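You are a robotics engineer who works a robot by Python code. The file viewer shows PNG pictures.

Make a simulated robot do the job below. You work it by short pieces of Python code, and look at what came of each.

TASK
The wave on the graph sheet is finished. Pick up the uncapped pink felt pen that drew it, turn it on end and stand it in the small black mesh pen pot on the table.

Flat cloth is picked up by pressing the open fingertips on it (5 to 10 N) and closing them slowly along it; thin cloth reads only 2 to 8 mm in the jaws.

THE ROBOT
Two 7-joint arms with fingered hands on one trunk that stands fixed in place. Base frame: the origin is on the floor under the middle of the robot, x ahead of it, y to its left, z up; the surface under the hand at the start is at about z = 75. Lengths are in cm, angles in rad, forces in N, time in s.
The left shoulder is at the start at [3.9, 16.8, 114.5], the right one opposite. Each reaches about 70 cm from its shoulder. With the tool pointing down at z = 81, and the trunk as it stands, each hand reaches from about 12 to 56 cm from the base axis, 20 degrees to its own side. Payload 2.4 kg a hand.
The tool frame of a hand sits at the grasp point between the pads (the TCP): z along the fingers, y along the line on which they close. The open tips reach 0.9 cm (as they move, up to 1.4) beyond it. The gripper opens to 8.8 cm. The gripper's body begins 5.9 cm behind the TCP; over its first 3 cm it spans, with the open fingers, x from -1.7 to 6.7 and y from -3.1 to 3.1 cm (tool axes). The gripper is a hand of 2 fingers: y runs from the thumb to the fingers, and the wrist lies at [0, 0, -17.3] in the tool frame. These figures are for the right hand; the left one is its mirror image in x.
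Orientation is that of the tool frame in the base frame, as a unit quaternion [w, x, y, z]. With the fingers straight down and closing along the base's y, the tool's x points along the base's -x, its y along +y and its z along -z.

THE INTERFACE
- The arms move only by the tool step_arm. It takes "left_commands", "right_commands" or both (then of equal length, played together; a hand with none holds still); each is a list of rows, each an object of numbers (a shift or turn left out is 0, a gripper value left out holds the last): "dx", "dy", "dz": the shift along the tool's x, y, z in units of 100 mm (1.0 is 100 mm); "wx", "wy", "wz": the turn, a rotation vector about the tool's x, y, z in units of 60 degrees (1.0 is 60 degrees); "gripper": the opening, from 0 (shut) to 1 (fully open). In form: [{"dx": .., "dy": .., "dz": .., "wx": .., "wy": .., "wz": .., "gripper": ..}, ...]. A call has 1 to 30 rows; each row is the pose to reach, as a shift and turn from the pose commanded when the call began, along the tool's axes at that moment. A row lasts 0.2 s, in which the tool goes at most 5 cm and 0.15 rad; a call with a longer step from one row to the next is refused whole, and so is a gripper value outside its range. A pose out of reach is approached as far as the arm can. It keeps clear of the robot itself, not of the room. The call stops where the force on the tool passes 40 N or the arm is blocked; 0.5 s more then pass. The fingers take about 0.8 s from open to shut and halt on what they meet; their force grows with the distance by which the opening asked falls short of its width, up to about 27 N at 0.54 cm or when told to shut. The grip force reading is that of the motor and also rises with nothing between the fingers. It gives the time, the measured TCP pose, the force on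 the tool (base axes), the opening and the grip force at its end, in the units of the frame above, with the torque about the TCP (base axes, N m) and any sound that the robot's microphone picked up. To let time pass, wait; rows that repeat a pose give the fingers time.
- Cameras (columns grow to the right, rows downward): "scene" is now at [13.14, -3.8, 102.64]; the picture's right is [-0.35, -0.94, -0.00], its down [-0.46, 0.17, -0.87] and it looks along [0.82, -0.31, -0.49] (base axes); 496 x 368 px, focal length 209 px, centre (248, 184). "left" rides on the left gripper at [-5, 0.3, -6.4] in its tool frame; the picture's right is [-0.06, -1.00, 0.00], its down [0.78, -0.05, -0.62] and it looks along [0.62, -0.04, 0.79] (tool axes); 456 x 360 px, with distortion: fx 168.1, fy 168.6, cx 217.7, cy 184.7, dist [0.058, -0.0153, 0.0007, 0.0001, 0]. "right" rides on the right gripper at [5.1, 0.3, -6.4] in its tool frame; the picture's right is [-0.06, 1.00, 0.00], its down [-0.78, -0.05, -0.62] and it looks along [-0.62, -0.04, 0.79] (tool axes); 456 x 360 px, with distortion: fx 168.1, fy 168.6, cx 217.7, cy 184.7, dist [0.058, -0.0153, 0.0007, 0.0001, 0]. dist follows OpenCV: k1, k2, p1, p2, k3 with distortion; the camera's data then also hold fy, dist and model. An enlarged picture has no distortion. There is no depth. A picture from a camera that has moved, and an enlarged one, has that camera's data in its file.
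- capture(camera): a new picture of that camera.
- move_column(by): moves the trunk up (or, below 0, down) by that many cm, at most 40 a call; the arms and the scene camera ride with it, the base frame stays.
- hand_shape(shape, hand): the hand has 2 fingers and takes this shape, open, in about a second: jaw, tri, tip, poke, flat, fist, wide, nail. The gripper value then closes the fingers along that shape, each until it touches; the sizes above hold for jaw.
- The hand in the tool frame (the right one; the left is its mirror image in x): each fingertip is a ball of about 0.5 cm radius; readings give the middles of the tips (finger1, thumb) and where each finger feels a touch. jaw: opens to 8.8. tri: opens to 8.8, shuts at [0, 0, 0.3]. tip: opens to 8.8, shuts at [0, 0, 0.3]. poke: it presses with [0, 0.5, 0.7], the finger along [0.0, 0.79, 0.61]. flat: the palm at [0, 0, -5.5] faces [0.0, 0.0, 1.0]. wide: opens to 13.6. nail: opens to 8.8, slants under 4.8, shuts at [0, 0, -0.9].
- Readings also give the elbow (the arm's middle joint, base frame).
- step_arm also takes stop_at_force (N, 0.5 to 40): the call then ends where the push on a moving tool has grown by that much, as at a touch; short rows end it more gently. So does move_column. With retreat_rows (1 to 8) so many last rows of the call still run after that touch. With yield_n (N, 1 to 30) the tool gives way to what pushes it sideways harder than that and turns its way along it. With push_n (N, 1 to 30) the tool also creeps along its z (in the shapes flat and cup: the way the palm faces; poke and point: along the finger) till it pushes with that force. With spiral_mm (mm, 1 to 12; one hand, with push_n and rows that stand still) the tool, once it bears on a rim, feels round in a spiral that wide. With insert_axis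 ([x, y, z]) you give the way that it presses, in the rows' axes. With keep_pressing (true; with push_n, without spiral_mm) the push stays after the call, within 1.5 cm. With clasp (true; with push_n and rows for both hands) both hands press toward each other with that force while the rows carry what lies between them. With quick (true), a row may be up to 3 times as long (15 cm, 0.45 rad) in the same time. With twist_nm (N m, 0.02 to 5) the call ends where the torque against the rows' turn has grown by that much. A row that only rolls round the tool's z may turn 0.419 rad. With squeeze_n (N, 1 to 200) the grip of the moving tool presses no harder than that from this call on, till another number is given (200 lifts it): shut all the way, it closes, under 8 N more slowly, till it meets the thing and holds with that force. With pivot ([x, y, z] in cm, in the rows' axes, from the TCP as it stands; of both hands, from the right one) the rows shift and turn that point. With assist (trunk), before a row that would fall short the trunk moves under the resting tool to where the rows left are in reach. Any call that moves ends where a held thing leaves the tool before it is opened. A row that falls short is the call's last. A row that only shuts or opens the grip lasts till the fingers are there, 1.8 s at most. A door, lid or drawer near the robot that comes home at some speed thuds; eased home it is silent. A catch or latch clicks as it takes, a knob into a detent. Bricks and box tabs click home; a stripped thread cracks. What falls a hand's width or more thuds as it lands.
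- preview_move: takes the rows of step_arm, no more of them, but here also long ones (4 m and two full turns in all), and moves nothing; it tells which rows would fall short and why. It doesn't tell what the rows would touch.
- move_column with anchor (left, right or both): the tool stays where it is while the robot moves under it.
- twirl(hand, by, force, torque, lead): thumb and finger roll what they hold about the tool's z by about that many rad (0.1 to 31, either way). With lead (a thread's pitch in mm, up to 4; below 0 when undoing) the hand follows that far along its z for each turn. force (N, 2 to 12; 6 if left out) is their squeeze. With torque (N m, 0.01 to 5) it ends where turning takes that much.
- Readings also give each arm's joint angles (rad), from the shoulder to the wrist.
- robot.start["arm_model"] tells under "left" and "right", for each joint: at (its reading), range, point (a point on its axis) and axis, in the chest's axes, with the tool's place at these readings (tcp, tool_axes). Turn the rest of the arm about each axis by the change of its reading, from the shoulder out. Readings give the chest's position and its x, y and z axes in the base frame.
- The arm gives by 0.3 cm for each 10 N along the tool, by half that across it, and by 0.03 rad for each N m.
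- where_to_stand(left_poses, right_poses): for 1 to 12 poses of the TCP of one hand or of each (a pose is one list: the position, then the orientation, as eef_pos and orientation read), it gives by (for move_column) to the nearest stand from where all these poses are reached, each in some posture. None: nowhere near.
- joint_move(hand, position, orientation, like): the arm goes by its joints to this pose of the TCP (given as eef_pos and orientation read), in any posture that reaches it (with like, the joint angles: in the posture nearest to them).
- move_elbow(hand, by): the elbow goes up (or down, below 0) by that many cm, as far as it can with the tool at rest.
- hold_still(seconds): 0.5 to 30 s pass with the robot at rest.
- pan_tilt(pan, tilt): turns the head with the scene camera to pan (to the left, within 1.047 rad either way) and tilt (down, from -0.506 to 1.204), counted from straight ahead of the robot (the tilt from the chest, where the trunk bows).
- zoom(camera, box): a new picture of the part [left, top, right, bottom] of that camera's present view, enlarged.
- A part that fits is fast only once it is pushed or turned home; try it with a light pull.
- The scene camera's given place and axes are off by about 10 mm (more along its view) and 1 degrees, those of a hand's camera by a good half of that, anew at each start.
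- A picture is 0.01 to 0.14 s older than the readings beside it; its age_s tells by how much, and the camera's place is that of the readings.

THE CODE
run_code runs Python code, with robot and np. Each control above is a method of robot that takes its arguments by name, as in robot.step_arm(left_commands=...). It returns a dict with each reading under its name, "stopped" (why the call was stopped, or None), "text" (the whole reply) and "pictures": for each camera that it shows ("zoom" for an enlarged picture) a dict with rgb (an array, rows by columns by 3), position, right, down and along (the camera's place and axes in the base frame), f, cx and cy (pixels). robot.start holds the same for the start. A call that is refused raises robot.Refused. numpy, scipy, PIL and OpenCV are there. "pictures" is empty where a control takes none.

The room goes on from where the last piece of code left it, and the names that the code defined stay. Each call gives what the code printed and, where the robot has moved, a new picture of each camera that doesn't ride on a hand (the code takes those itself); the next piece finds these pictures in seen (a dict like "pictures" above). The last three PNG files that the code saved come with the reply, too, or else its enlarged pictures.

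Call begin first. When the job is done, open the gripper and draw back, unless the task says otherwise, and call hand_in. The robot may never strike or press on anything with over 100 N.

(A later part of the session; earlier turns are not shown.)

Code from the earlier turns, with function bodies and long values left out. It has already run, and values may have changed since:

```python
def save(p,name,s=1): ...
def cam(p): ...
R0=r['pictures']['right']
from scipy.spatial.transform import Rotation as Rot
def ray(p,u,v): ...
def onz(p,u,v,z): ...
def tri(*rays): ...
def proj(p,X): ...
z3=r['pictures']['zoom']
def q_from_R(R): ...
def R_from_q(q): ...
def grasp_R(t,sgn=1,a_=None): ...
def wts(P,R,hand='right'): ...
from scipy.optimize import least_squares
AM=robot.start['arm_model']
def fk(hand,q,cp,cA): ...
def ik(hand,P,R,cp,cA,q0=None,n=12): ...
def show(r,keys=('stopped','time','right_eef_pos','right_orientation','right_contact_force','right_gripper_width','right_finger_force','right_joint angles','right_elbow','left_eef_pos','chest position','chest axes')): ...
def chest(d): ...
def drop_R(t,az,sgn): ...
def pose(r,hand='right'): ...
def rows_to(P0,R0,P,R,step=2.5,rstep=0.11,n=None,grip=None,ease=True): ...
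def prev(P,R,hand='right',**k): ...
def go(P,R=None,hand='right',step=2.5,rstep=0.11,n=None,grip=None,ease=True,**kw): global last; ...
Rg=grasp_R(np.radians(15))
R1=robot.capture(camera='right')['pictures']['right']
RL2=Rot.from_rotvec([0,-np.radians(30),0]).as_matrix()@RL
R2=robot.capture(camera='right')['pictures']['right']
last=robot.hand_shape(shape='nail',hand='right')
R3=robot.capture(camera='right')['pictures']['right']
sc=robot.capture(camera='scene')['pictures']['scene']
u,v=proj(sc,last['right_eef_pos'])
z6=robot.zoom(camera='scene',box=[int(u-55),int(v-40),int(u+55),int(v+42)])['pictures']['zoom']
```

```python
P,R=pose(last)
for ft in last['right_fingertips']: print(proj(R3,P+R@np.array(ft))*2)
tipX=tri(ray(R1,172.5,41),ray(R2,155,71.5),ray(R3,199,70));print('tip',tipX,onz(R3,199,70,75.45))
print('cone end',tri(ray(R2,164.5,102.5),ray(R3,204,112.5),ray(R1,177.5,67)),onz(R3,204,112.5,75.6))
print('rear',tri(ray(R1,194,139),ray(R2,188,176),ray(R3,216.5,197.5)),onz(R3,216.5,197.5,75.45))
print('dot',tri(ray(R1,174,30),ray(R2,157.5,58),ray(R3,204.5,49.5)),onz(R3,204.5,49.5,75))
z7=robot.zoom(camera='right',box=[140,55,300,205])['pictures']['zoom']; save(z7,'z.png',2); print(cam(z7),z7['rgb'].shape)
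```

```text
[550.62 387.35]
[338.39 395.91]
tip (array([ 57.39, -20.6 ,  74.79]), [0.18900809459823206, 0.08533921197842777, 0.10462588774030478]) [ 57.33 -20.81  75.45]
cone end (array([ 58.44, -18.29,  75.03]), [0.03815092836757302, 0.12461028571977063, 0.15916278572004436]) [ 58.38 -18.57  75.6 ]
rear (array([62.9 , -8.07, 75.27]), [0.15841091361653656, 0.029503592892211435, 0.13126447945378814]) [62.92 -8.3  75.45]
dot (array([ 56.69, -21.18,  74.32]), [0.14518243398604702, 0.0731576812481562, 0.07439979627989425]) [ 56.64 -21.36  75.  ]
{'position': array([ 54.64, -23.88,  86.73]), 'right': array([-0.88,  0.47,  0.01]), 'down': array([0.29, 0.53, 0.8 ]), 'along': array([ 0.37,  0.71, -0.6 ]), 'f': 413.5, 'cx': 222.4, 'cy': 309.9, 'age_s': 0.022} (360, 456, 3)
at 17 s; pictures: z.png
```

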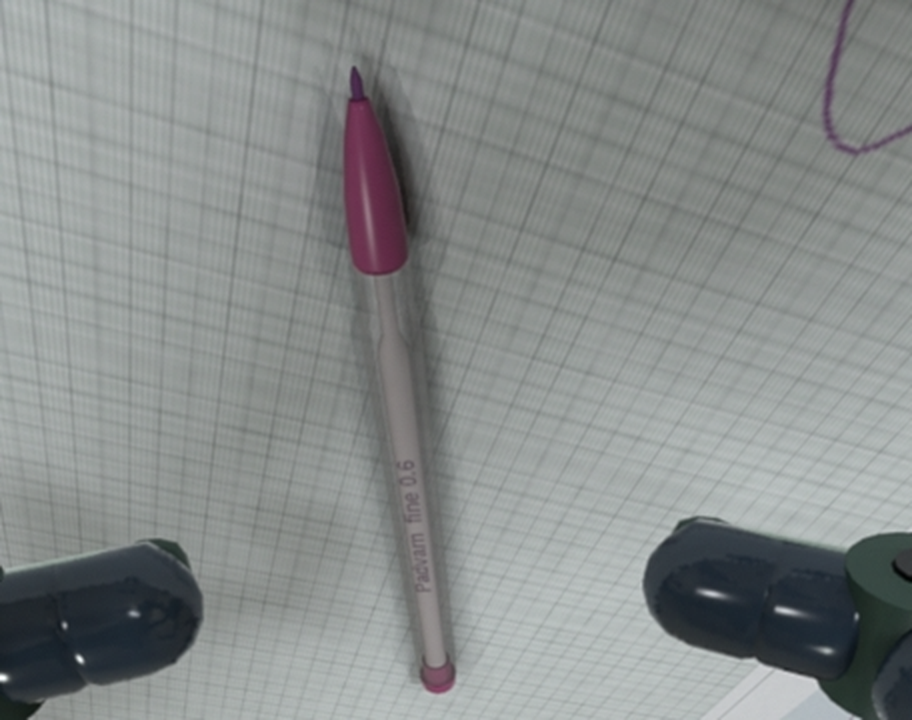

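```python
def corr(p,x):
    B=np.c_[p['right'],p['down'],p['along']]; U,_,Vt=np.linalg.svd(B); B=U@Vt
    q=dict(p); q['position']=np.array(p['position'])+B@x[:3]; B2=B@Rot.from_rotvec(x[3:6]).as_matrix()
    q['right'],q['down'],q['along']=B2.T; return q
P3,Rr3=pose(last); ft3=np.array(last['right_fingertips'])
P0_,Rr0=pose(robot.start); ft0=np.array(robot.start['right_fingertips'])
fobs=[(z7,P3+Rr3@ft3[0],(703/2,583/2)),(z7,P3+Rr3@ft3[1],(143/2,602/2)),(R0,P0_+Rr0@ft0[0],(647/2,321/2)),(R0,P0_+Rr0@ft0[1],(210/2,343/2))]
pts={'tip':[(z3,(636/2,445/2)),(R1,(172.5,41)),(R2,(155,71.5)),(z7,(354/2,67/2))],
'rear':[(R1,(194,138)),(R2,(188,175)),(z7,(438/2,679/2))],
'dot':[(z3,(622/2,427/2)),(R1,(174,30)),(R2,(157.5,58)),(R3,(204.5,49.5))],
'wend':[(z3,(744/2,272/2)),(R1,(246.5,28)),(R2,(257.5,56.5)),(R3,(357,43.5))],
'arrow':[(R0,(369.5,154.5)),(R1,(260,143)),(R2,(267,179))],
'spot':[(R0,(261.5,232.5)),(R1,(39.3,116))]}
names=list(pts); X0=np.array([tri(*[ray(p,*uv) for p,uv in pts[k]])[0] for k in names])
def res(x):
    out=[x[:3]/0.6,x[3:6]/0.012]; X=x[7:].reshape(-1,3)
    for p,Xw,uv in fobs: out.append((proj(corr(p,x),Xw)-uv)/p['f']*168/1.5)
    for k,Xw in zip(names,X):
        for p,uv in pts[k]: out.append((proj(corr(p,x),Xw)-uv)/p['f']*168/1.0)
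        out.append([(Xw[2]-x[6]-(0.42 if k in('tip','rear') else 0))/0.05])
    return np.concatenate(out)
s=least_squares(res,np.r_[np.zeros(6),75,X0.ravel()]); XC=s.x[:6]
print(s.x[:3],np.degrees(s.x[3:6]),s.x[6]); print(dict(zip(names,s.x[7:].reshape(-1,3)))); print(s.fun)
```

```text
[0.39 0.68 0.61] [-0.01 -0.65 -0.69] 74.98328772969731
{'tip': array([ 57.63, -19.87,  75.4 ]), 'rear': array([63.24, -7.34, 75.41]), 'dot': array([ 56.92, -20.43,  74.98]), 'wend': array([ 49.5 , -16.67,  74.98]), 'arrow': array([52.85, -0.21, 74.98]), 'spot': array([ 83.07, -22.19,  74.98])}
[ 0.66  1.13  1.01 -0.02 -0.94 -1.01  1.53  0.65  1.08  0.54 -1.86 -0.73
 -0.95 -0.29  0.03  0.02 -0.71 -0.26  0.07 -0.2   0.32  0.33 -0.05 -0.21
  0.39 -0.06  0.02  0.19 -0.38  0.05  0.31  0.14 -0.17  0.08 -0.06 -0.25
  0.11  0.09 -0.02  0.29  0.3   0.32  0.11 -0.08 -0.   -0.09 -0.15  0.01
  0.   -0.44 -0.3  -0.03  0.01  0.13  0.03  0.29  0.54  0.06 -0.25 -0.02]
at 17 s; pictures: none, as the robot has not moved
```

```python
PT=dict(zip(names,s.x[7:].reshape(-1,3)))
a=PT['rear']-PT['tip'];a[2]=0;Lpen=np.linalg.norm(a);a/=Lpen;print(a,Lpen)
G=PT['tip']+3.2*a; Rg=grasp_R(np.radians(7))
def tcp_for(mid,R,zoff=-0.85): return np.array(mid)-R@np.array([0,0,zoff])
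tgt=tcp_for([G[0],G[1],78.0],Rg)
_=prev(tcp_for([G[0],G[1],75.3],Rg),Rg)
go(tgt,Rg,grip=0.25,step=1.0,rstep=0.04)
print(last['right_fingertips'])
def look(box=None,name='z.png'):
    p=(robot.zoom(camera='right',box=box)['pictures']['zoom'] if box else robot.capture(camera='right')['pictures']['right']); save(p,name,2); return corr(p,XC)
def sclook(X,w=55,name='s.png'):
    sc=robot.capture(camera='scene')['pictures']['scene']; u,v=proj(sc,X); h=w*368/496
    z=robot.zoom(camera='scene',box=[int(u-w),int(v-h),int(u+w),int(v+h)])['pictures']['zoom']; save(z,name,2); return z
z8=look([130,80,310,225]); z9=sclook(G,42)
print('tip',onz(z8,0,0,75.4),proj(z8,PT['tip'])*2,proj(z8,PT['rear'])*2,proj(z8,G)*2)
```

```text
[0.41 0.91 0.  ] 13.72763564420217
every row is in reach
right fingertips at the last pose, as now bent (base frame): [[56.8, -16.1, 75.4], [61.1, -18.0, 75.4]]
stop None pos [ 59.08 -16.88  77.31] err [ 0.1  -0.03  0.15] rot err 0.21 F [0.2, 0.3, -0.5] w 2.13 gf 0.0 q [1.653, 0.349, -1.218, 0.681, -1.791, 1.592, 0.719] elb [33.15, -23.63, 92.99]
[[-0.06, 1.6, -0.9], [-0.03, -1.64, -0.99]]
tip [ 60.59 -21.05  75.4 ] [399.15 -46.51] [468.54 796.04] [429.13 317.41]
at 19 s; pictures: scene, z.png, s.png
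```

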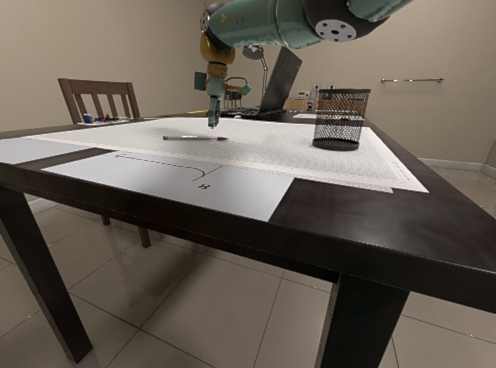

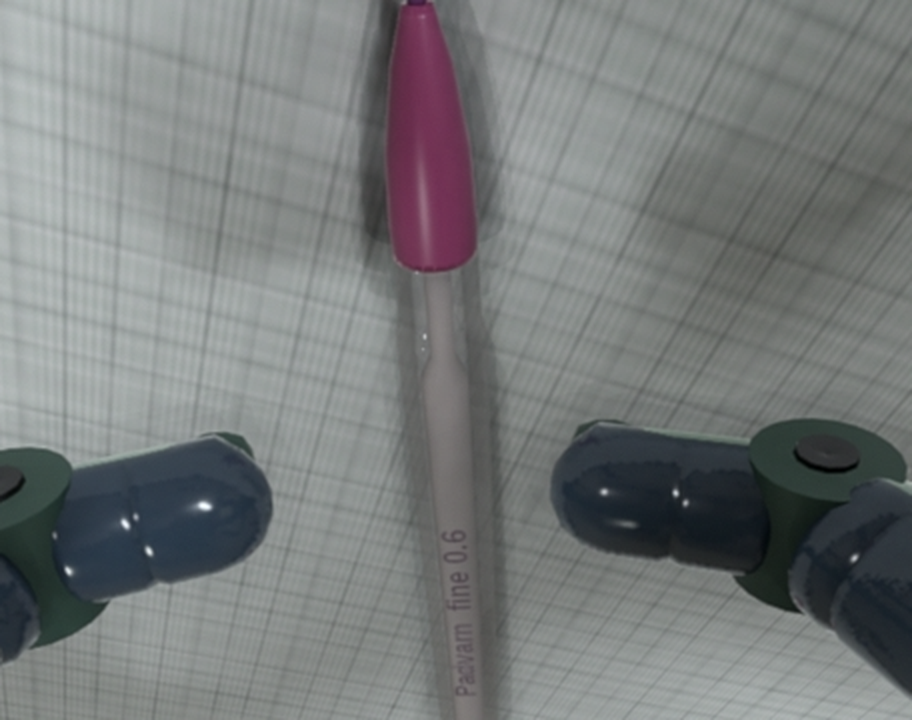

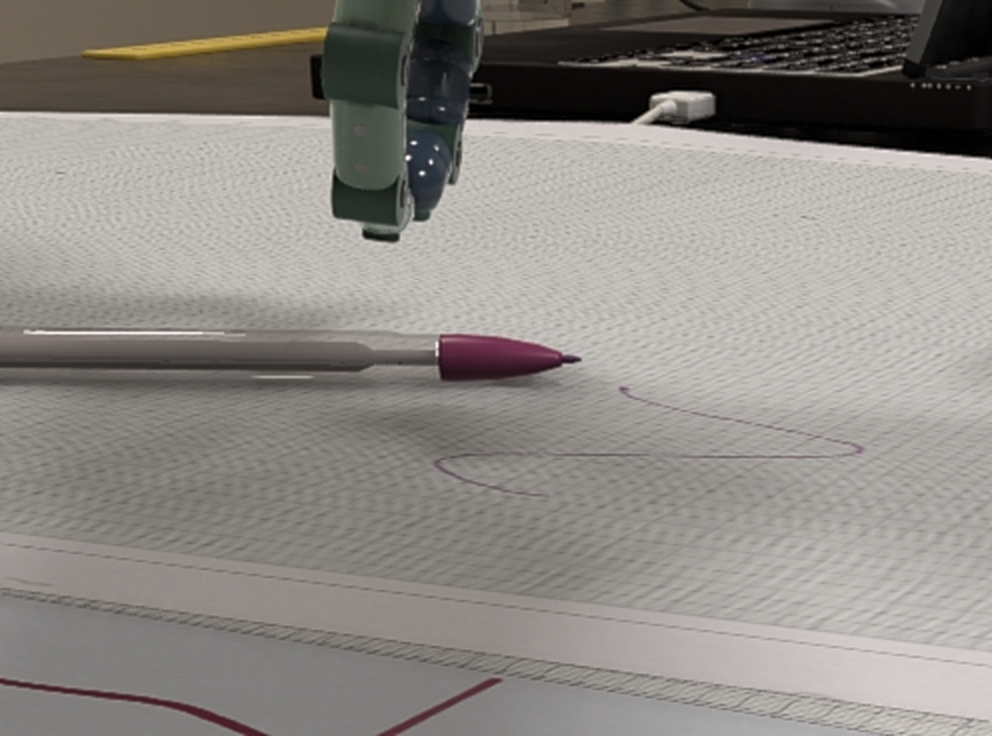

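```python
G2=G+0.15*Rg[:,1]
go(tcp_for([G2[0],G2[1],76.0],Rg,-0.95),Rg,step=0.6)
last=robot.step_arm(right_commands=[{}]*6,push_n=3); print(last['text'])
z8=look([130,80,310,225]); z9=sclook(G,42)
```

```text
stop None pos [ 58.82 -16.8   75.19] err [-0.03 -0.02  0.13] rot err 0.26 F [-0.3, 0.6, -1.2] w 2.13 gf 0.0 q [1.606, 0.361, -1.225, 0.709, -1.796, 1.55, 0.73] elb [32.81, -23.7, 91.7]
time: 22.1
left_eef_pos: [41.78, 6.17, 103.12]
left_orientation: [0.256, 0.001, 0.967, -0.001]
left_contact_force: [1.0, -0.5, 0.9]
left_mean force: [0.2, -0.08, -0.04]
left_moment: [0.02, -0.01, 0.0]
left_gripper_width: 8.78
left_finger_force: 0.1
left_shape: jaw
left_fingertips: [[-0.01, 4.89, 0.24], [-0.07, -5.03, 0.24]]
left_joint angles: [2.292, 0.546, -1.306, 1.824, -1.503, 1.826, -0.284]
left_elbow: [27.76, 28.39, 107.96]
right_eef_pos: [58.85, -16.86, 74.69]
right_orientation: [0.052, -0.539, 0.84, 0.034]
right_contact_force: [-0.7, 0.7, 4.0]
right_mean force: [0.21, 0.11, 0.64]
right_moment: [0.03, 0.0, 0.03]
right_gripper_width: 2.21
right_finger_force: 0.1
right_shape: nail
right_fingertips: [[-0.06, 1.6, -0.9], [-0.03, -1.64, -0.99]]
right_joint angles: [1.599, 0.356, -1.227, 0.7, -1.799, 1.538, 0.735]
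right_elbow: [32.96, -23.68, 91.56]
right joints allow a turn about the tool's z of: [2.269, -3.665]
trunk travel left (down, up): [-18.5, 66.5]
chest position: [5.47, -0.02, 95.4]
chest axes: [[0.9794, 0.0, -0.202], [0.0, 1.0, 0.0], [0.202, 0.0, 0.9794]]
head pan, tilt: [-0.4, 0.4]
at 22 s; pictures: scene, z.png, s.png
```

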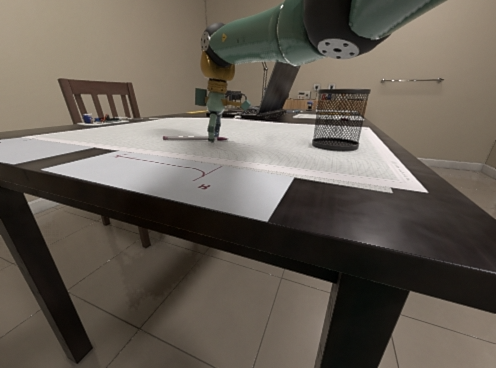

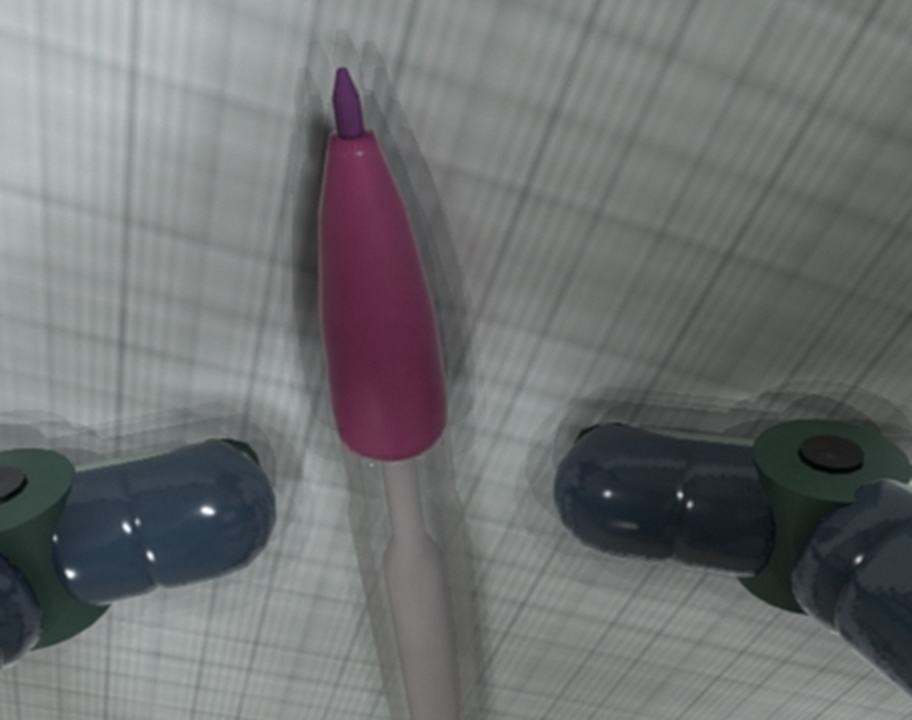

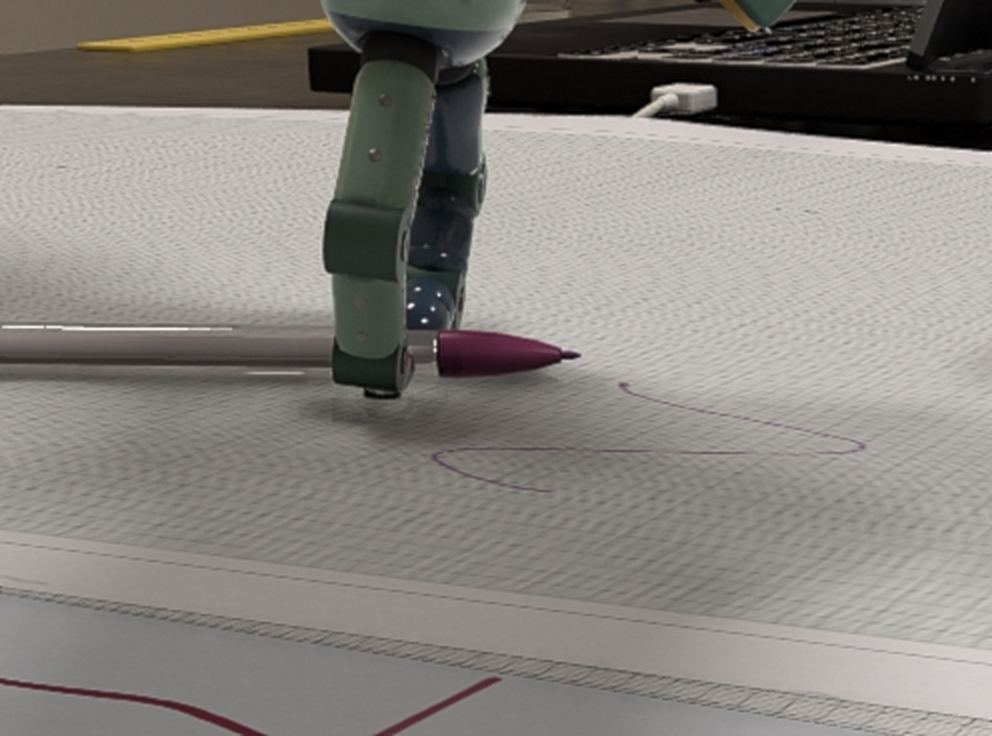

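```python
last=robot.step_arm(right_commands=[{'gripper':0}]*5,push_n=3,squeeze_n=5)
def rshow(r): print('\n'.join(l for l in r['text'].split('\n') if not l.startswith(('left','chest','head','trunk'))))
rshow(last)
z8=look([130,80,310,225]); z9=sclook(G,42)
```

```text
time: 23.6
right_eef_pos: [58.78, -16.69, 74.79]
right_orientation: [0.051, -0.54, 0.839, 0.035]
right_contact_force: [-1.9, 1.1, 2.8]
right_mean force: [-0.85, 0.08, 3.54]
right_moment: [-0.02, 0.02, 0.02]
right_gripper_width: 0.56
right_finger_force: 0.1
right_shape: nail
right_fingertips: [[0.07, 0.38, -0.78], [0.07, -1.54, -0.94]]
right_joint angles: [1.6, 0.356, -1.227, 0.698, -1.798, 1.541, 0.733]
right_elbow: [32.97, -23.94, 91.46]
right joints allow a turn about the tool's z of: [2.269, -3.665]
at 24 s; pictures: scene, z.png, s.png
```

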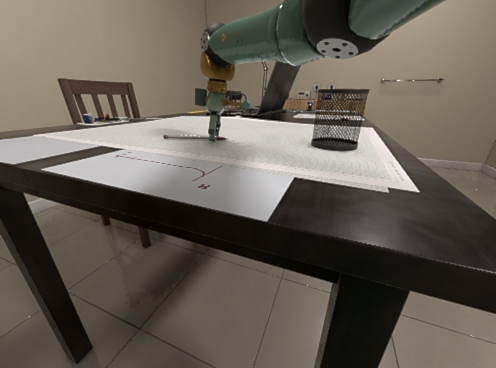

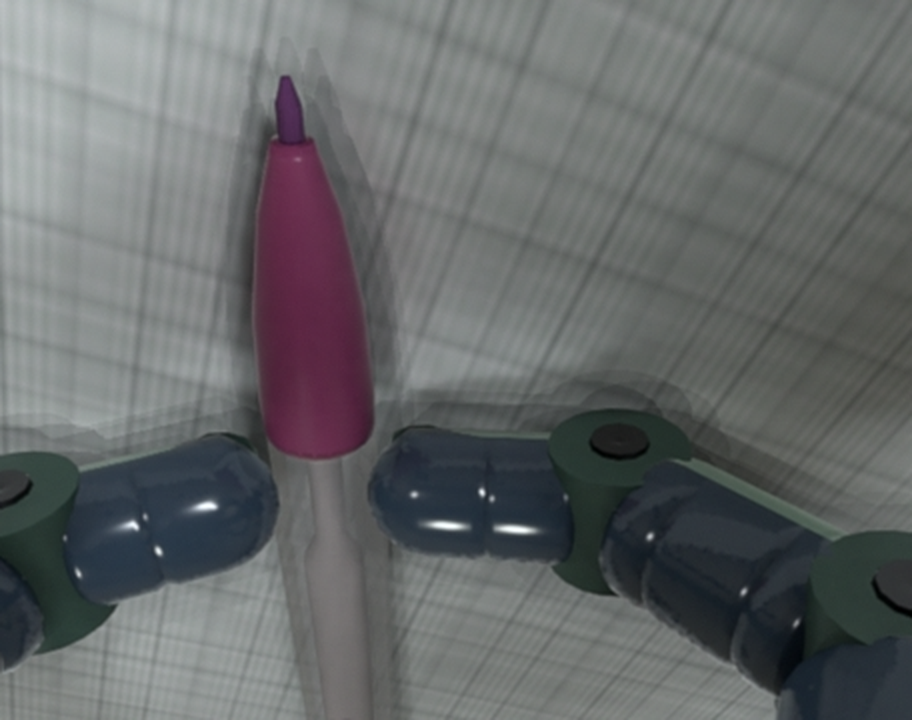

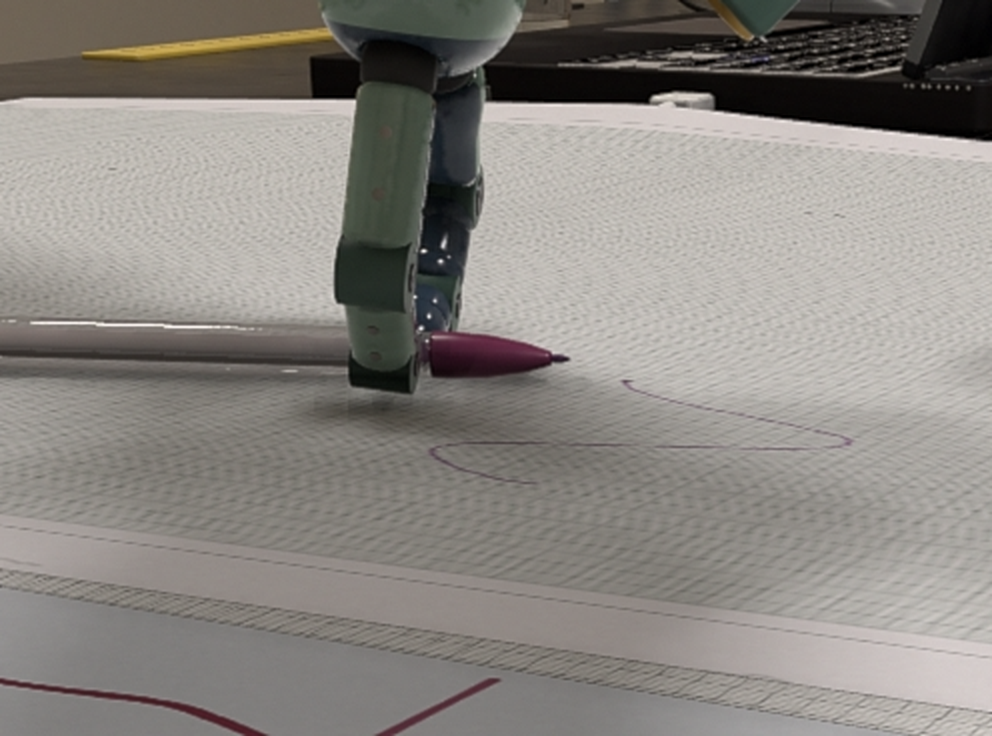

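```python
last=robot.step_arm(right_commands=[{'gripper':0}]*5,push_n=1,squeeze_n=5)
rshow(last)
z8=look([130,80,310,225]); z9=sclook(G,42)
```

```text
time: 25.6
right_eef_pos: [58.89, -16.76, 74.72]
right_orientation: [0.051, -0.54, 0.839, 0.035]
right_contact_force: [0.5, 0.5, 2.6]
right_mean force: [0.56, -0.26, 2.13]
right_moment: [-0.04, -0.03, -0.04]
right_gripper_width: 0.1
right_finger_force: 5.2
right_shape: nail
right_fingertips: [[0.03, 0.13, -0.79], [-0.02, -1.26, -0.96]]
right_touch: [[-0.08, -0.18, -0.77], [-0.02, -1.0, -0.84]]
right_joint angles: [1.602, 0.353, -1.227, 0.693, -1.798, 1.541, 0.731]
right_elbow: [32.89, -23.74, 91.87]
right joints allow a turn about the tool's z of: [2.269, -3.665]
at 26 s; pictures: scene, z.png, s.png
```

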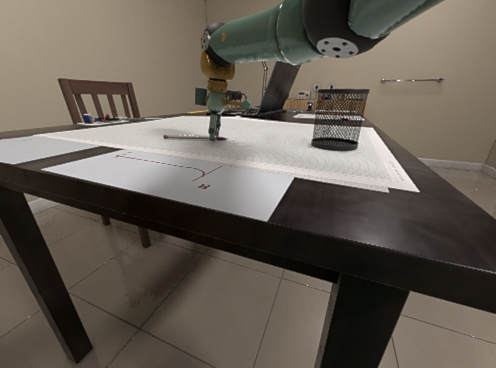

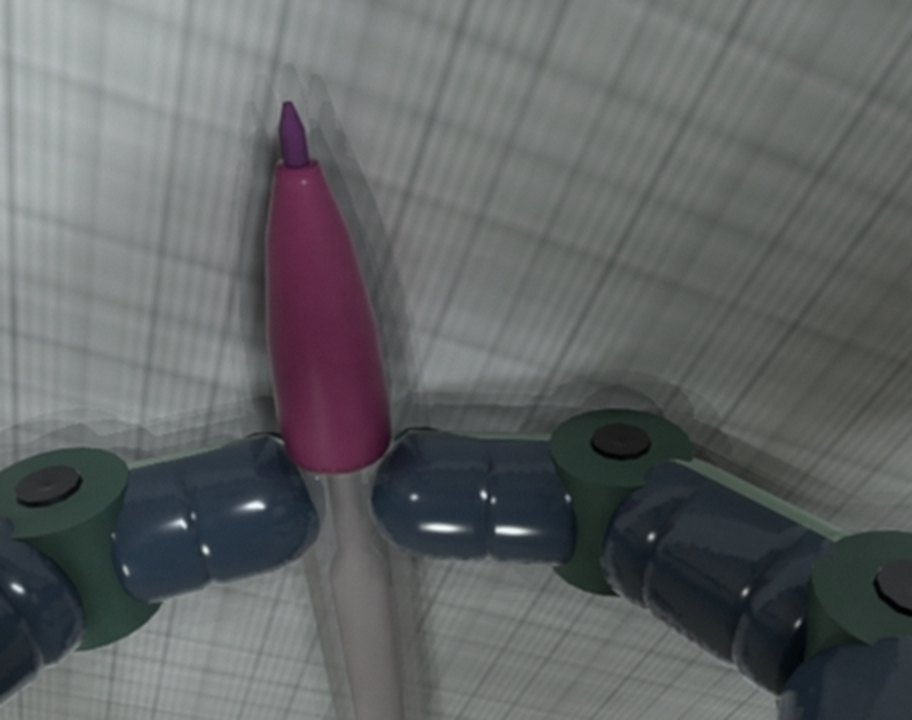

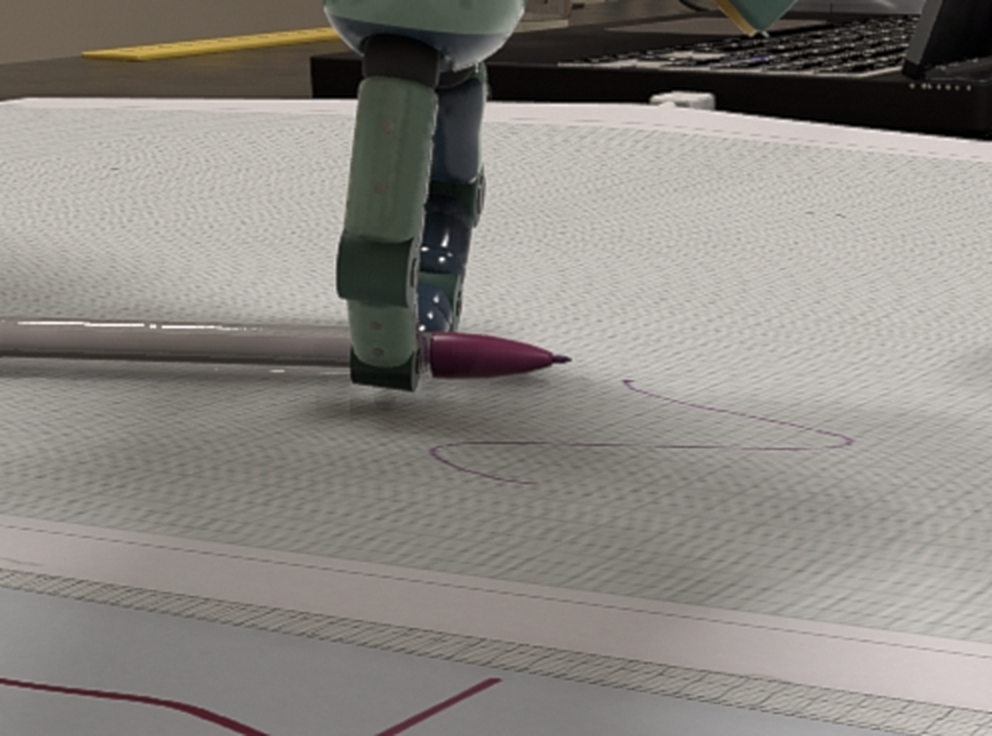

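```python
P,R=pose(last)
go(P+[0,0,2.5],R,n=5,ease=False); rshow(last)
z8=look(); z9=sclook(G+3*a+[0,0,2],55)
```

```text
stop None pos [ 58.85 -16.84  77.28] err [-0.04 -0.08  0.06] rot err 0.0 F [0.7, -0.4, -0.2] w 0.02 gf 3.2 q [1.644, 0.365, -1.222, 0.723, -1.787, 1.592, 0.752] elb [33.01, -23.53, 93.02]
time: 27.0
right_eef_pos: [58.85, -16.84, 77.28]
right_orientation: [0.051, -0.54, 0.839, 0.035]
right_contact_force: [0.7, -0.4, -0.2]
right_moment: [0.01, 0.0, 0.03]
right_gripper_width: 0.02
right_finger_force: 3.2
right_shape: nail
right_fingertips: [[0.02, 0.19, -0.71], [-0.09, -1.2, -0.92]]
right_touch: [[-0.08, -0.12, -0.56], [-0.18, -0.84, -0.61]]
right_joint angles: [1.644, 0.365, -1.222, 0.723, -1.787, 1.592, 0.752]
right_elbow: [33.01, -23.53, 93.02]
right joints allow a turn about the tool's z of: [2.269, -3.665]
at 27 s; pictures: scene, z.png, s.png
```

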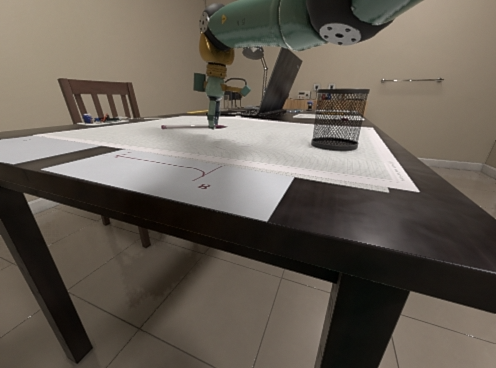

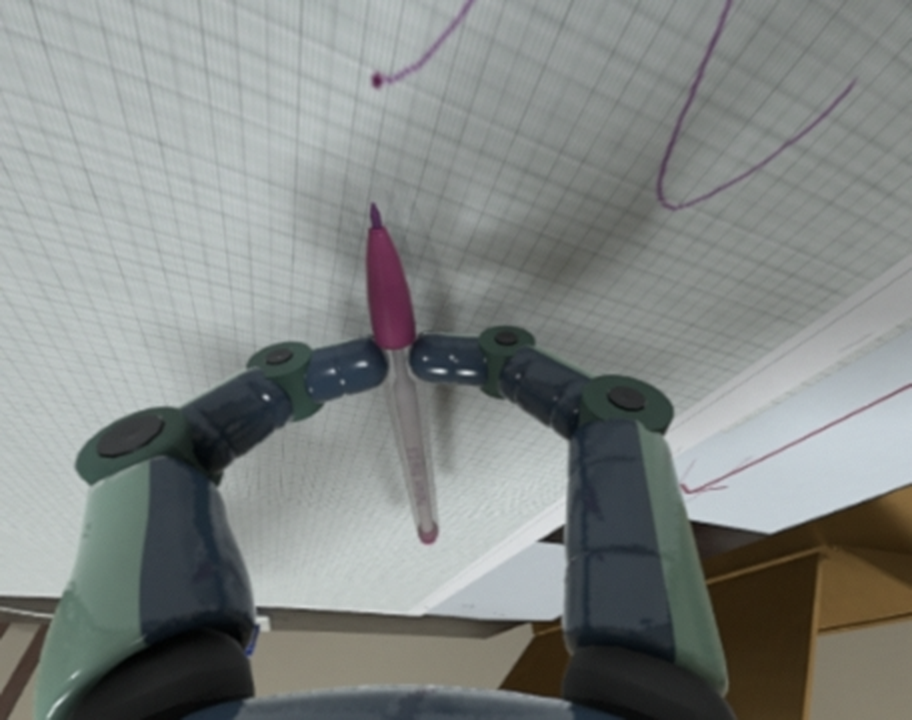

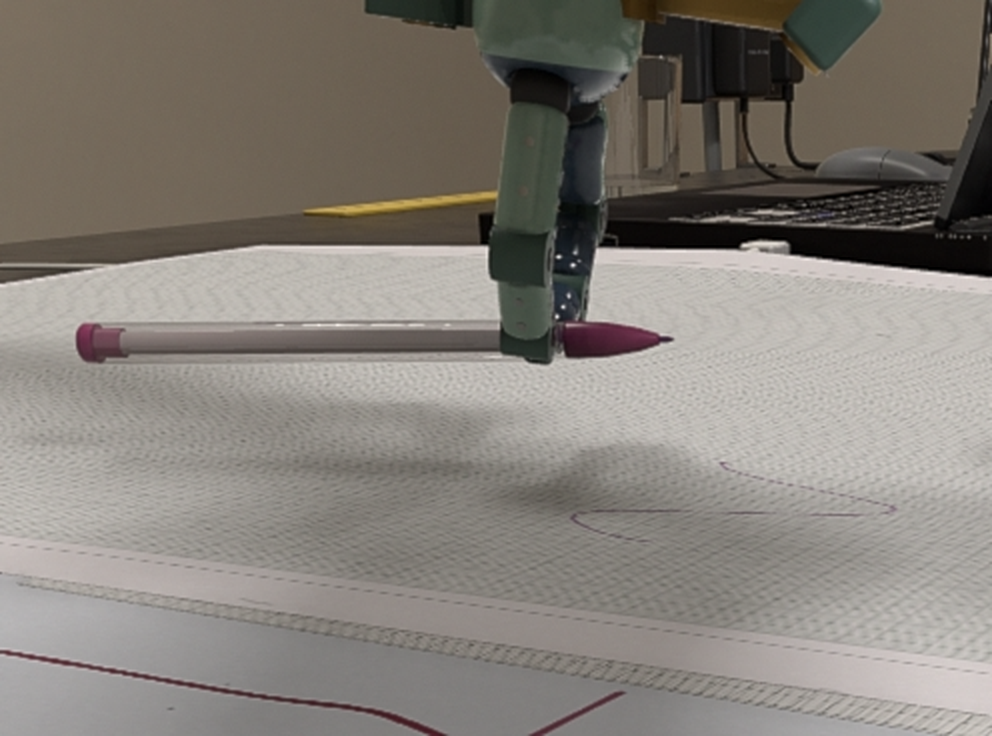

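```python
last=robot.hold_still(seconds=3); rshow(last)
z10=look([130,80,310,290]); z11=sclook(G+3*a+[0,0,2],55)
# pot fit
zc=corr(z3,XC)
def circ(ptsuv,p,z):
    X=np.array([onz(p,u,v,z)[:2] for u,v in ptsuv]); A=np.c_[2*X,np.ones(len(X))]; c=np.linalg.lstsq(A,(X**2).sum(1),rcond=None)[0]; return c[:2],np.sqrt(c[2]+c[0]**2+c[1]**2)
rim=[(119/2,300/2),(377/2,303/2),(250/2,179/2),(248/2,421/2)]
for z in (84,84.5,85): print(z,circ(rim,zc,z))
print(circ([(149/2,200/2),(361/2,200/2),(255/2,91/2)],zc,75.2))
```

```text
time: 30.0
right_eef_pos: [58.85, -16.83, 77.26]
right_orientation: [0.051, -0.541, 0.839, 0.035]
right_contact_force: [0.6, 0.1, -0.3]
right_mean force: [0.02, -0.04, 0.09]
right_moment: [-0.01, 0.01, 0.04]
right_gripper_width: 0.02
right_finger_force: 2.9
right_shape: nail
right_fingertips: [[0.02, 0.19, -0.71], [-0.09, -1.2, -0.92]]
right_touch: [[-0.2, -0.12, -0.65], [-0.12, -0.88, -0.7]]
right_joint angles: [1.642, 0.365, -1.222, 0.723, -1.787, 1.592, 0.752]
right_elbow: [33.01, -23.53, 93.02]
84 (array([ 45.49, -36.51]), np.float64(4.2110290185810975))
84.5 (array([ 45.24, -36.47]), np.float64(4.1371307496708525))
85 (array([ 44.98, -36.43]), np.float64(4.063232480760042))
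(array([ 45.3 , -36.56]), np.float64(4.155230620357928))
at 30 s; pictures: scene, z.png, s.png
```

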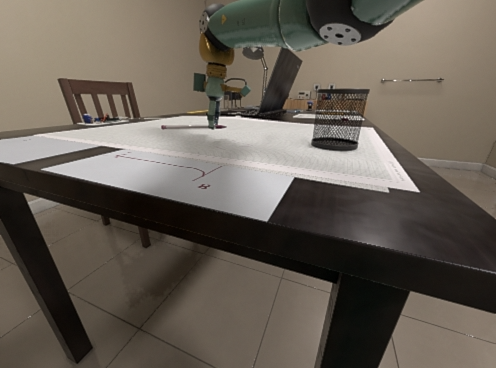

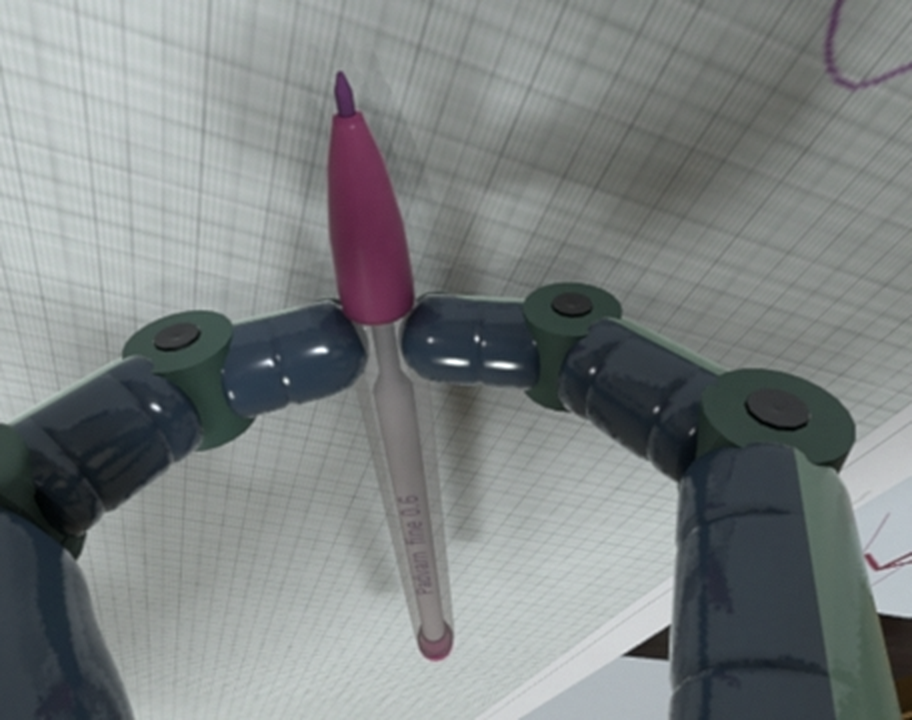

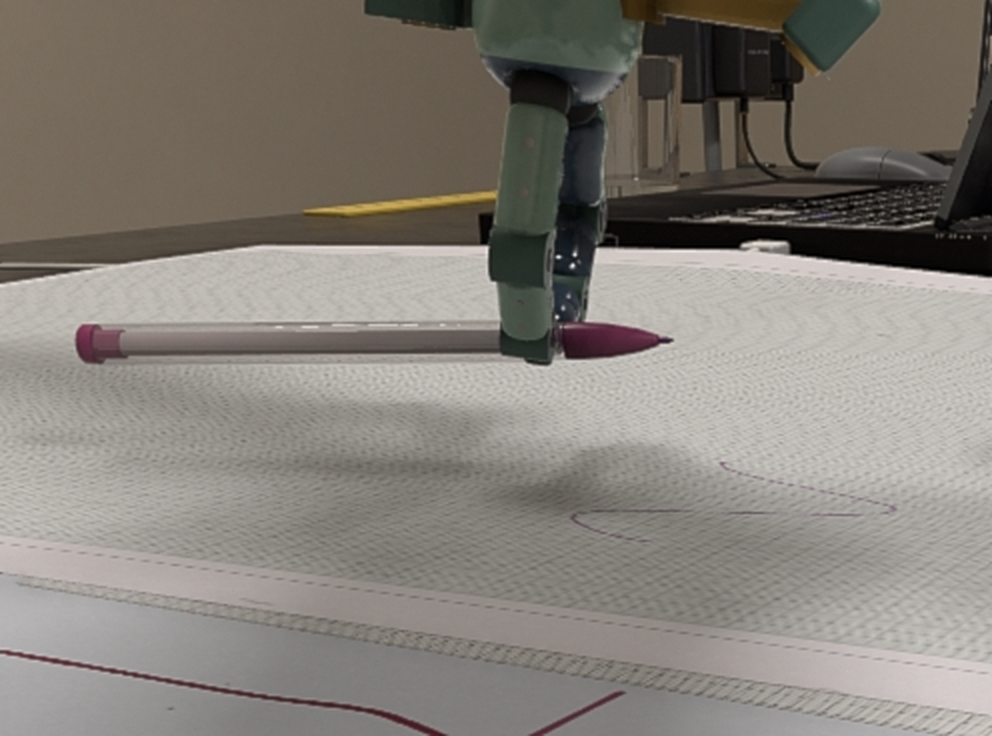

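```python
P,R=pose(last)
go([56.5,-17,86],R,step=1.0)
POT=np.array([46.2,-36.7])
for d in [-10,-3]:
    c,A=chest(d)
    for az in [-20,0,20,40,60]:
        q=np.array(last['right_joint angles'])
        out=[]
        for z in (100,86):
            Rd=drop_R(np.radians(10),np.radians(az),1)
            sl=ik('right',np.r_[POT,z],Rd,c,A,q,1)[0]; q=sl[1]
            out.append((round(float(sl[0]),2),np.round(q,2).tolist(),np.round(fk('right',q,c,A)[2][3],0).tolist()))
        print(d,az,out)
```

```text
stop None pos [ 56.36 -16.76  86.02] err [-0.14  0.24  0.02] rot err 0.1 F [0.7, -0.1, 0.2] w 0.02 gf 3.6 q [1.773, 0.464, -1.18, 0.942, -1.726, 1.789, 0.888] elb [32.18, -26.45, 96.43]
-10 -20 [(0.62, [0.31, 0.9, 0.19, 2.18, -2.86, 1.13, -0.9], [11.0, -38.0, 89.0]), (0.0, [0.29, -0.01, 0.57, 2.0, -2.86, 0.77, -1.91], [12.0, -18.0, 78.0])]
-10 0 [(0.04, [1.69, 1.67, -1.63, 2.07, -2.86, 0.41, -0.26], [5.0, -44.0, 105.0]), (0.0, [-0.1, 0.92, 0.15, 1.89, -2.76, 0.31, -1.0], [4.0, -39.0, 89.0])]
-10 20 [(0.0, [1.32, 1.67, -1.28, 1.83, -0.38, 0.2, -2.77], [5.0, -44.0, 105.0]), (0.0, [-0.07, 1.11, 0.08, 1.66, -0.75, 0.32, -2.89], [5.0, -41.0, 92.0])]
-10 40 [(0.0, [-0.15, 1.79, -0.02, 1.5, -2.86, -0.76, -0.23], [9.0, -43.0, 109.0]), (0.0, [1.15, 1.39, -1.52, 1.31, -2.86, -0.81, -0.53], [12.0, -43.0, 101.0])]
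-10 60 [(1.55, [-0.59, 1.89, 0.32, 1.22, -2.84, -1.2, -0.27], [13.0, -42.0, 110.0]), (1.71, [-1.15, 2.23, 0.0, 1.02, -2.11, -1.47, -0.82], [22.0, -38.0, 107.0])]
-3 -20 [(0.82, [0.57, -0.17, 0.77, 2.09, -2.86, 1.09, -2.21], [18.0, -14.0, 88.0]), (0.2, [0.27, -0.13, 0.67, 1.78, -2.67, 0.57, -2.25], [11.0, -15.0, 85.0])]
-3 0 [(2.07, [2.49, 1.71, -2.57, 1.99, -2.86, 0.33, -0.38], [4.0, -44.0, 108.0]), (8.9, [2.18, 1.58, -2.56, 1.83, -2.86, 0.15, -0.3], [6.0, -44.0, 110.0])]
-3 20 [(0.0, [1.15, 1.59, -1.38, 1.75, -2.53, -0.23, -0.7], [6.0, -44.0, 111.0]), (2.06, [0.74, 1.3, -1.23, 1.36, -2.54, -0.48, -0.83], [11.0, -42.0, 104.0])]
-3 40 [(0.0, [2.17, 1.42, -2.49, 1.41, -2.82, -0.77, -0.4], [10.0, -43.0, 112.0]), (2.01, [1.42, 1.26, -2.13, 1.23, -2.47, -0.83, -0.83], [14.0, -42.0, 108.0])]
-3 60 [(0.39, [1.79, 1.2, -2.21, 0.96, -2.86, -1.32, -0.37], [16.0, -41.0, 111.0]), (0.71, [1.16, 0.79, -2.33, 0.21, -2.32, -1.65, -0.57], [21.0, -34.0, 100.0])]
at 33 s; pictures: scene
```

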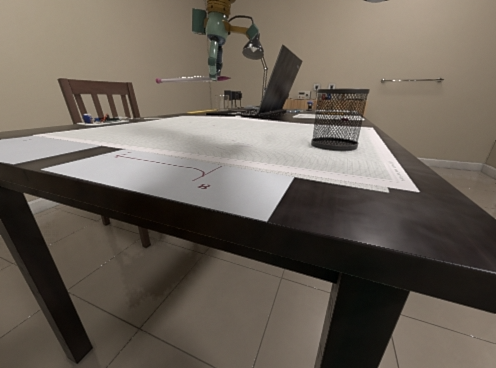

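```python
lo,hi=np.array(AM['right']['range']).T
def ik_el(P,R,c,A,ez,q0):
    def res(q):
        p,r,pp=fk('right',q,c,A); return np.r_[p-P,20*Rot.from_matrix(r@R.T).as_rotvec(),0.3*(pp[3][2]-ez)]
    lo2=lo.copy();hi2=hi.copy(); lo2[4]=-4.5;hi2[4]=4.5;lo2[6]=-4.5;hi2[6]=4.5;lo2[5]=0.0
    s=least_squares(res,np.clip(q0,lo2+1e-3,hi2-1e-3),bounds=(lo2,hi2),max_nfev=50); return np.linalg.norm(s.fun),s.x
import time;t0=time.time()
for d in [-8]:
    c,A=chest(d)
    for az in [-30,0,20,40]:
        for z in (99,86):
            for ez in (92,100,108):
                e,q=ik_el(np.r_[POT,z],drop_R(np.radians(12),np.radians(az),1),c,A,ez,np.array([0.6,1.2,-0.6,1.8,-1.8,0.6,-1.5]))
                print(d,az,z,ez,round(e,2),q,fk('right',q,c,A)[2][3])
print(time.time()-t0)
```

```text
-8 -30 99 92 0.0 [ 0.36  0.96 -0.07  2.16 -3.15  1.28 -0.59] [ 11.33 -38.7   92.  ]
-8 -30 99 100 0.0 [ 0.59  1.29 -0.5   2.16 -3.09  1.27 -0.2 ] [ 10.94 -42.36 100.  ]
-8 -30 99 108 0.0 [ 2.1   1.39 -2.18  2.16 -3.04  1.24  0.16] [ 11.9  -42.92 108.  ]
-8 -30 86 92 0.0 [ 0.24  1.02 -0.43  1.95 -3.53  1.07 -0.08] [  9.1  -39.24  92.  ]
-8 -30 86 100 0.0 [ 0.97  1.27 -1.39  1.95 -3.45  1.21  0.34] [ 13.11 -41.74 100.  ]
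-8 -30 86 108 0.17 [ 1.92  1.1  -2.57  1.95 -3.33  1.31  0.75] [ 18.5  -40.18 107.44]
-8 0 99 92 0.0 [ 0.07  0.97  0.35  2.05 -2.38  0.73 -1.26] [  6.69 -39.56  92.  ]
-8 0 99 100 0.0 [-0.23  1.3   0.38  2.05 -2.61  0.5  -0.73] [  5.13 -43.08 100.  ]
-8 0 99 108 0.0 [ 0.84  1.67 -0.93  2.05 -3.14  0.4   0.06] [  5.81 -43.84 108.  ]
-8 0 86 92 0.0 [-0.1   1.01  0.04  1.84 -3.02  0.27 -0.68] [  4.45 -39.63  92.  ]
-8 0 86 100 0.0 [ 0.12  1.37 -0.48  1.84 -3.88  0.41  0.51] [  7.29 -42.96 100.  ]
-8 0 86 108 0.55 [ 1.97  1.39 -2.57  1.84 -4.03  0.65  0.94] [ 11.53 -43.05 106.16]
-8 20 99 92 0.0 [ 0.14  0.96  0.41  1.81 -1.61  0.8  -2.05] [  7.74 -39.45  92.  ]
-8 20 99 100 0.0 [-0.2   1.3   0.4   1.81 -1.23  0.4  -2.15] [  5.33 -43.07 100.  ]
-8 20 99 108 0.0 [ 0.84  1.67 -0.93  1.81  0.06  0.18 -3.22] [  5.81 -43.84 108.  ]
-8 20 86 92 0.0 [-0.03  1.    0.1   1.61 -1.02  0.41 -2.73] [  5.46 -39.63  92.  ]
-8 20 86 100 0.0 [ 0.14  1.36 -0.44  1.61  0.49  0.28 -3.94] [  7.44 -42.95 100.  ]
-8 20 86 108 0.57 [ 1.96  1.4  -2.57  1.61  1.27  0.53 -4.46] [ 11.39 -43.08 106.1 ]
-8 40 99 92 0.0 [ 0.44  0.89  0.35  1.48 -1.31  1.23 -2.48] [ 12.43 -38.34  92.  ]
-8 40 99 100 0.0 [ 0.28  1.3  -0.01  1.48 -0.69  0.85 -2.77] [  8.72 -42.79 100.  ]
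-8 40 99 108 0.15 [ 2.47  1.49 -2.57  1.48 -0.01  0.74 -3.22] [  9.   -43.55 107.54]
-8 40 86 92 0.0 [ 0.26  0.97 -0.    1.26 -0.84  0.96 -3.03] [  9.72 -39.11  92.  ]
-8 40 86 100 0.0 [ 0.69  1.32 -0.97  1.26  0.02  0.79 -3.53] [ 10.98 -42.35 100.  ]
-8 40 86 108 0.58 [ 1.86  1.25 -2.57  1.27  0.75  0.92 -3.94] [ 15.04 -41.89 106.09]
1.6466255187988281
at 33 s; pictures: none, as the robot has not moved
```

```python
P,R=pose(last)
go([52,-18,88],R,step=1.0)
last=robot.move_column(by=10); show(last)
print(last.get('right_touch'))
for az in (-10,10,25,40):
    print('az',az); _=prev([50,-22,99],drop_R(np.radians(22),np.radians(az),1))
```

```text
stop None pos [ 52.07 -18.1   87.96] err [ 0.07 -0.1  -0.04] rot err 0.1 F [0.1, 0.4, -0.8] w 0.02 gf 2.5 q [1.792, 0.648, -1.194, 1.271, -1.609, 1.836, 1.054] elb [30.26, -30.97, 96.58]
stopped : None
time : 37.1
right_eef_pos : [52.09, -18.26, 97.83]
right_orientation : [0.053, -0.541, 0.839, 0.032]
right_contact_force : [-0.1, -1.0, -0.3]
right_gripper_width : 0.02
right_finger_force : 3.5
right_joint angles : [1.719, 0.586, -1.199, 1.141, -1.651, 1.82, 0.977]
right_elbow : [29.14, -29.77, 107.15]
left_eef_pos : [41.88, 6.25, 112.98]
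chest position : [3.53, -0.04, 105.49]
chest axes : [[0.9917, 0.0, -0.1288], [0.0, 1.0, 0.0004], [0.1288, -0.0004, 0.9917]]
[[-0.06, -0.25, -0.4], [-0.07, -0.83, -0.74]]
az -10
every row is in reach
right fingertips at the last pose, as now bent (base frame): [[49.3, -22.0, 99.3], [49.5, -20.6, 99.4]]
az 10
every row is in reach
right fingertips at the last pose, as now bent (base frame): [[49.4, -22.2, 99.3], [49.0, -20.9, 99.4]]
az 25
every row is in reach
right fingertips at the last pose, as now bent (base frame): [[49.5, -22.4, 99.3], [48.8, -21.2, 99.4]]
az 40
every row is in reach
right fingertips at the last pose, as now bent (base frame): [[49.6, -22.5, 99.3], [48.6, -21.5, 99.4]]
at 37 s; pictures: scene
```

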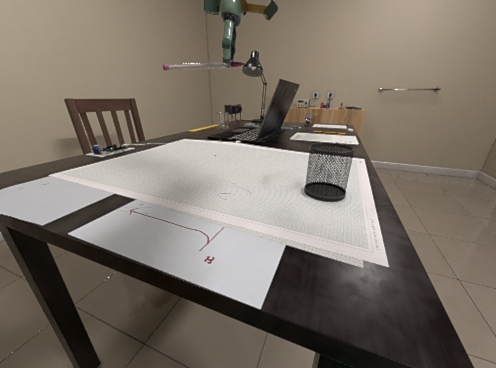

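```python
def row_of(P0,R0,P,R):
    d=R0.T@(np.array(P,float)-P0)/10; w=Rot.from_matrix(R0.T@R).as_rotvec()/(np.pi/3)
    return dict(zip(['dx','dy','dz','wx','wy','wz'],map(float,np.r_[d,w])))
P0,Rc=pose(last)
for az in (-20,-5,10,25,40):
    Rd=drop_R(np.radians(21),np.radians(az),1); h=np.array([np.cos(np.radians(az)),np.sin(np.radians(az)),0])
    E=np.r_[POT,85.0]+2.7*h
    wp=[([50,-26,99],Rd),(E+[0,0,13],Rd),(E+[0,0,6],Rd),(E,Rd),(E-4*Rd[:,2]+[0,0,2],Rd)]
    r=robot.preview_move(right_commands=[row_of(P0,Rc,*w) for w in wp]); print(az,r['text'])
print(r.keys())
```

```text
-20 right hand would fall short: row 3, 4, 5 (row 3: joint 5 at its end (1 is at the shoulder); short by 3.4 cm and 0.0 rad; another posture of the arm reaches the last pose; with assist the robot looks for a place from which the rows are in reach)
right fingertips at the last pose, as now bent (base frame): [[44.5, -36.2, 88.8], [44.9, -34.9, 88.8]]
-5 every row is in reach
right fingertips at the last pose, as now bent (base frame): [[44.5, -36.7, 88.8], [44.5, -35.3, 88.8]]
10 every row is in reach
right fingertips at the last pose, as now bent (base frame): [[44.6, -37.1, 88.8], [44.2, -35.8, 88.8]]
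25 every row is in reach
right fingertips at the last pose, as now bent (base frame): [[44.7, -37.5, 88.8], [44.1, -36.3, 88.8]]
40 every row is in reach
right fingertips at the last pose, as now bent (base frame): [[45.0, -37.9, 88.8], [44.1, -36.9, 88.8]]
dict_keys(['stopped', 'text', 'every row is in reach', 'right fingertips at the last pose, as now bent (base frame)', 'pictures'])
at 37 s; pictures: scene
```

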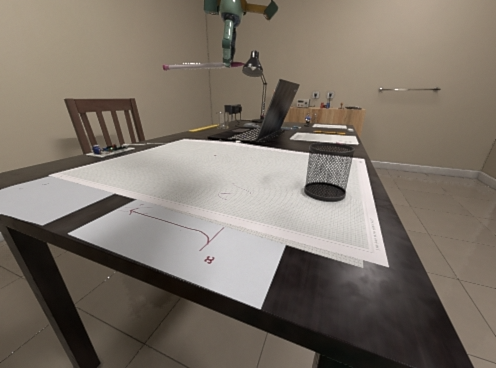

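```python
AZ=np.radians(10); Rd=drop_R(np.radians(21),AZ,1); h=np.array([np.cos(AZ),np.sin(AZ),0])
P0,Rc=pose(last)
Rh=Rc@Rot.from_rotvec(0.5*Rot.from_matrix(Rc.T@Rd).as_rotvec()).as_matrix()
go([51,-21,98.5],Rh,rstep=0.05); print(last.get('right_touch'))
if not last['stopped']:
    go([50,-26,99],Rd,rstep=0.05); print(last.get('right_touch'))
z12=look()
```

```text
stop None pos [ 51.04 -20.98  98.57] err [0.04 0.02 0.07] rot err 0.38 F [0.5, 0.1, 0.2] w 0.02 gf 3.0 q [1.74, 0.881, -1.37, 1.833, -2.115, 1.573, 0.344] elb [24.05, -35.86, 106.65]
[[-0.11, -0.13, -0.47], [-0.19, -0.92, -0.61]]
stop None pos [ 49.96 -25.89  98.95] err [-0.04  0.11 -0.05] rot err 0.19 F [0.3, 1.0, 0.2] w 0.02 gf 2.6 q [1.607, 1.382, -1.473, 2.089, -2.491, 0.644, -0.565] elb [12.87, -42.74, 105.07]
[[-0.1, -0.17, -0.59], [-0.06, -0.95, -0.62]]
at 51 s; pictures: scene, z.png
```

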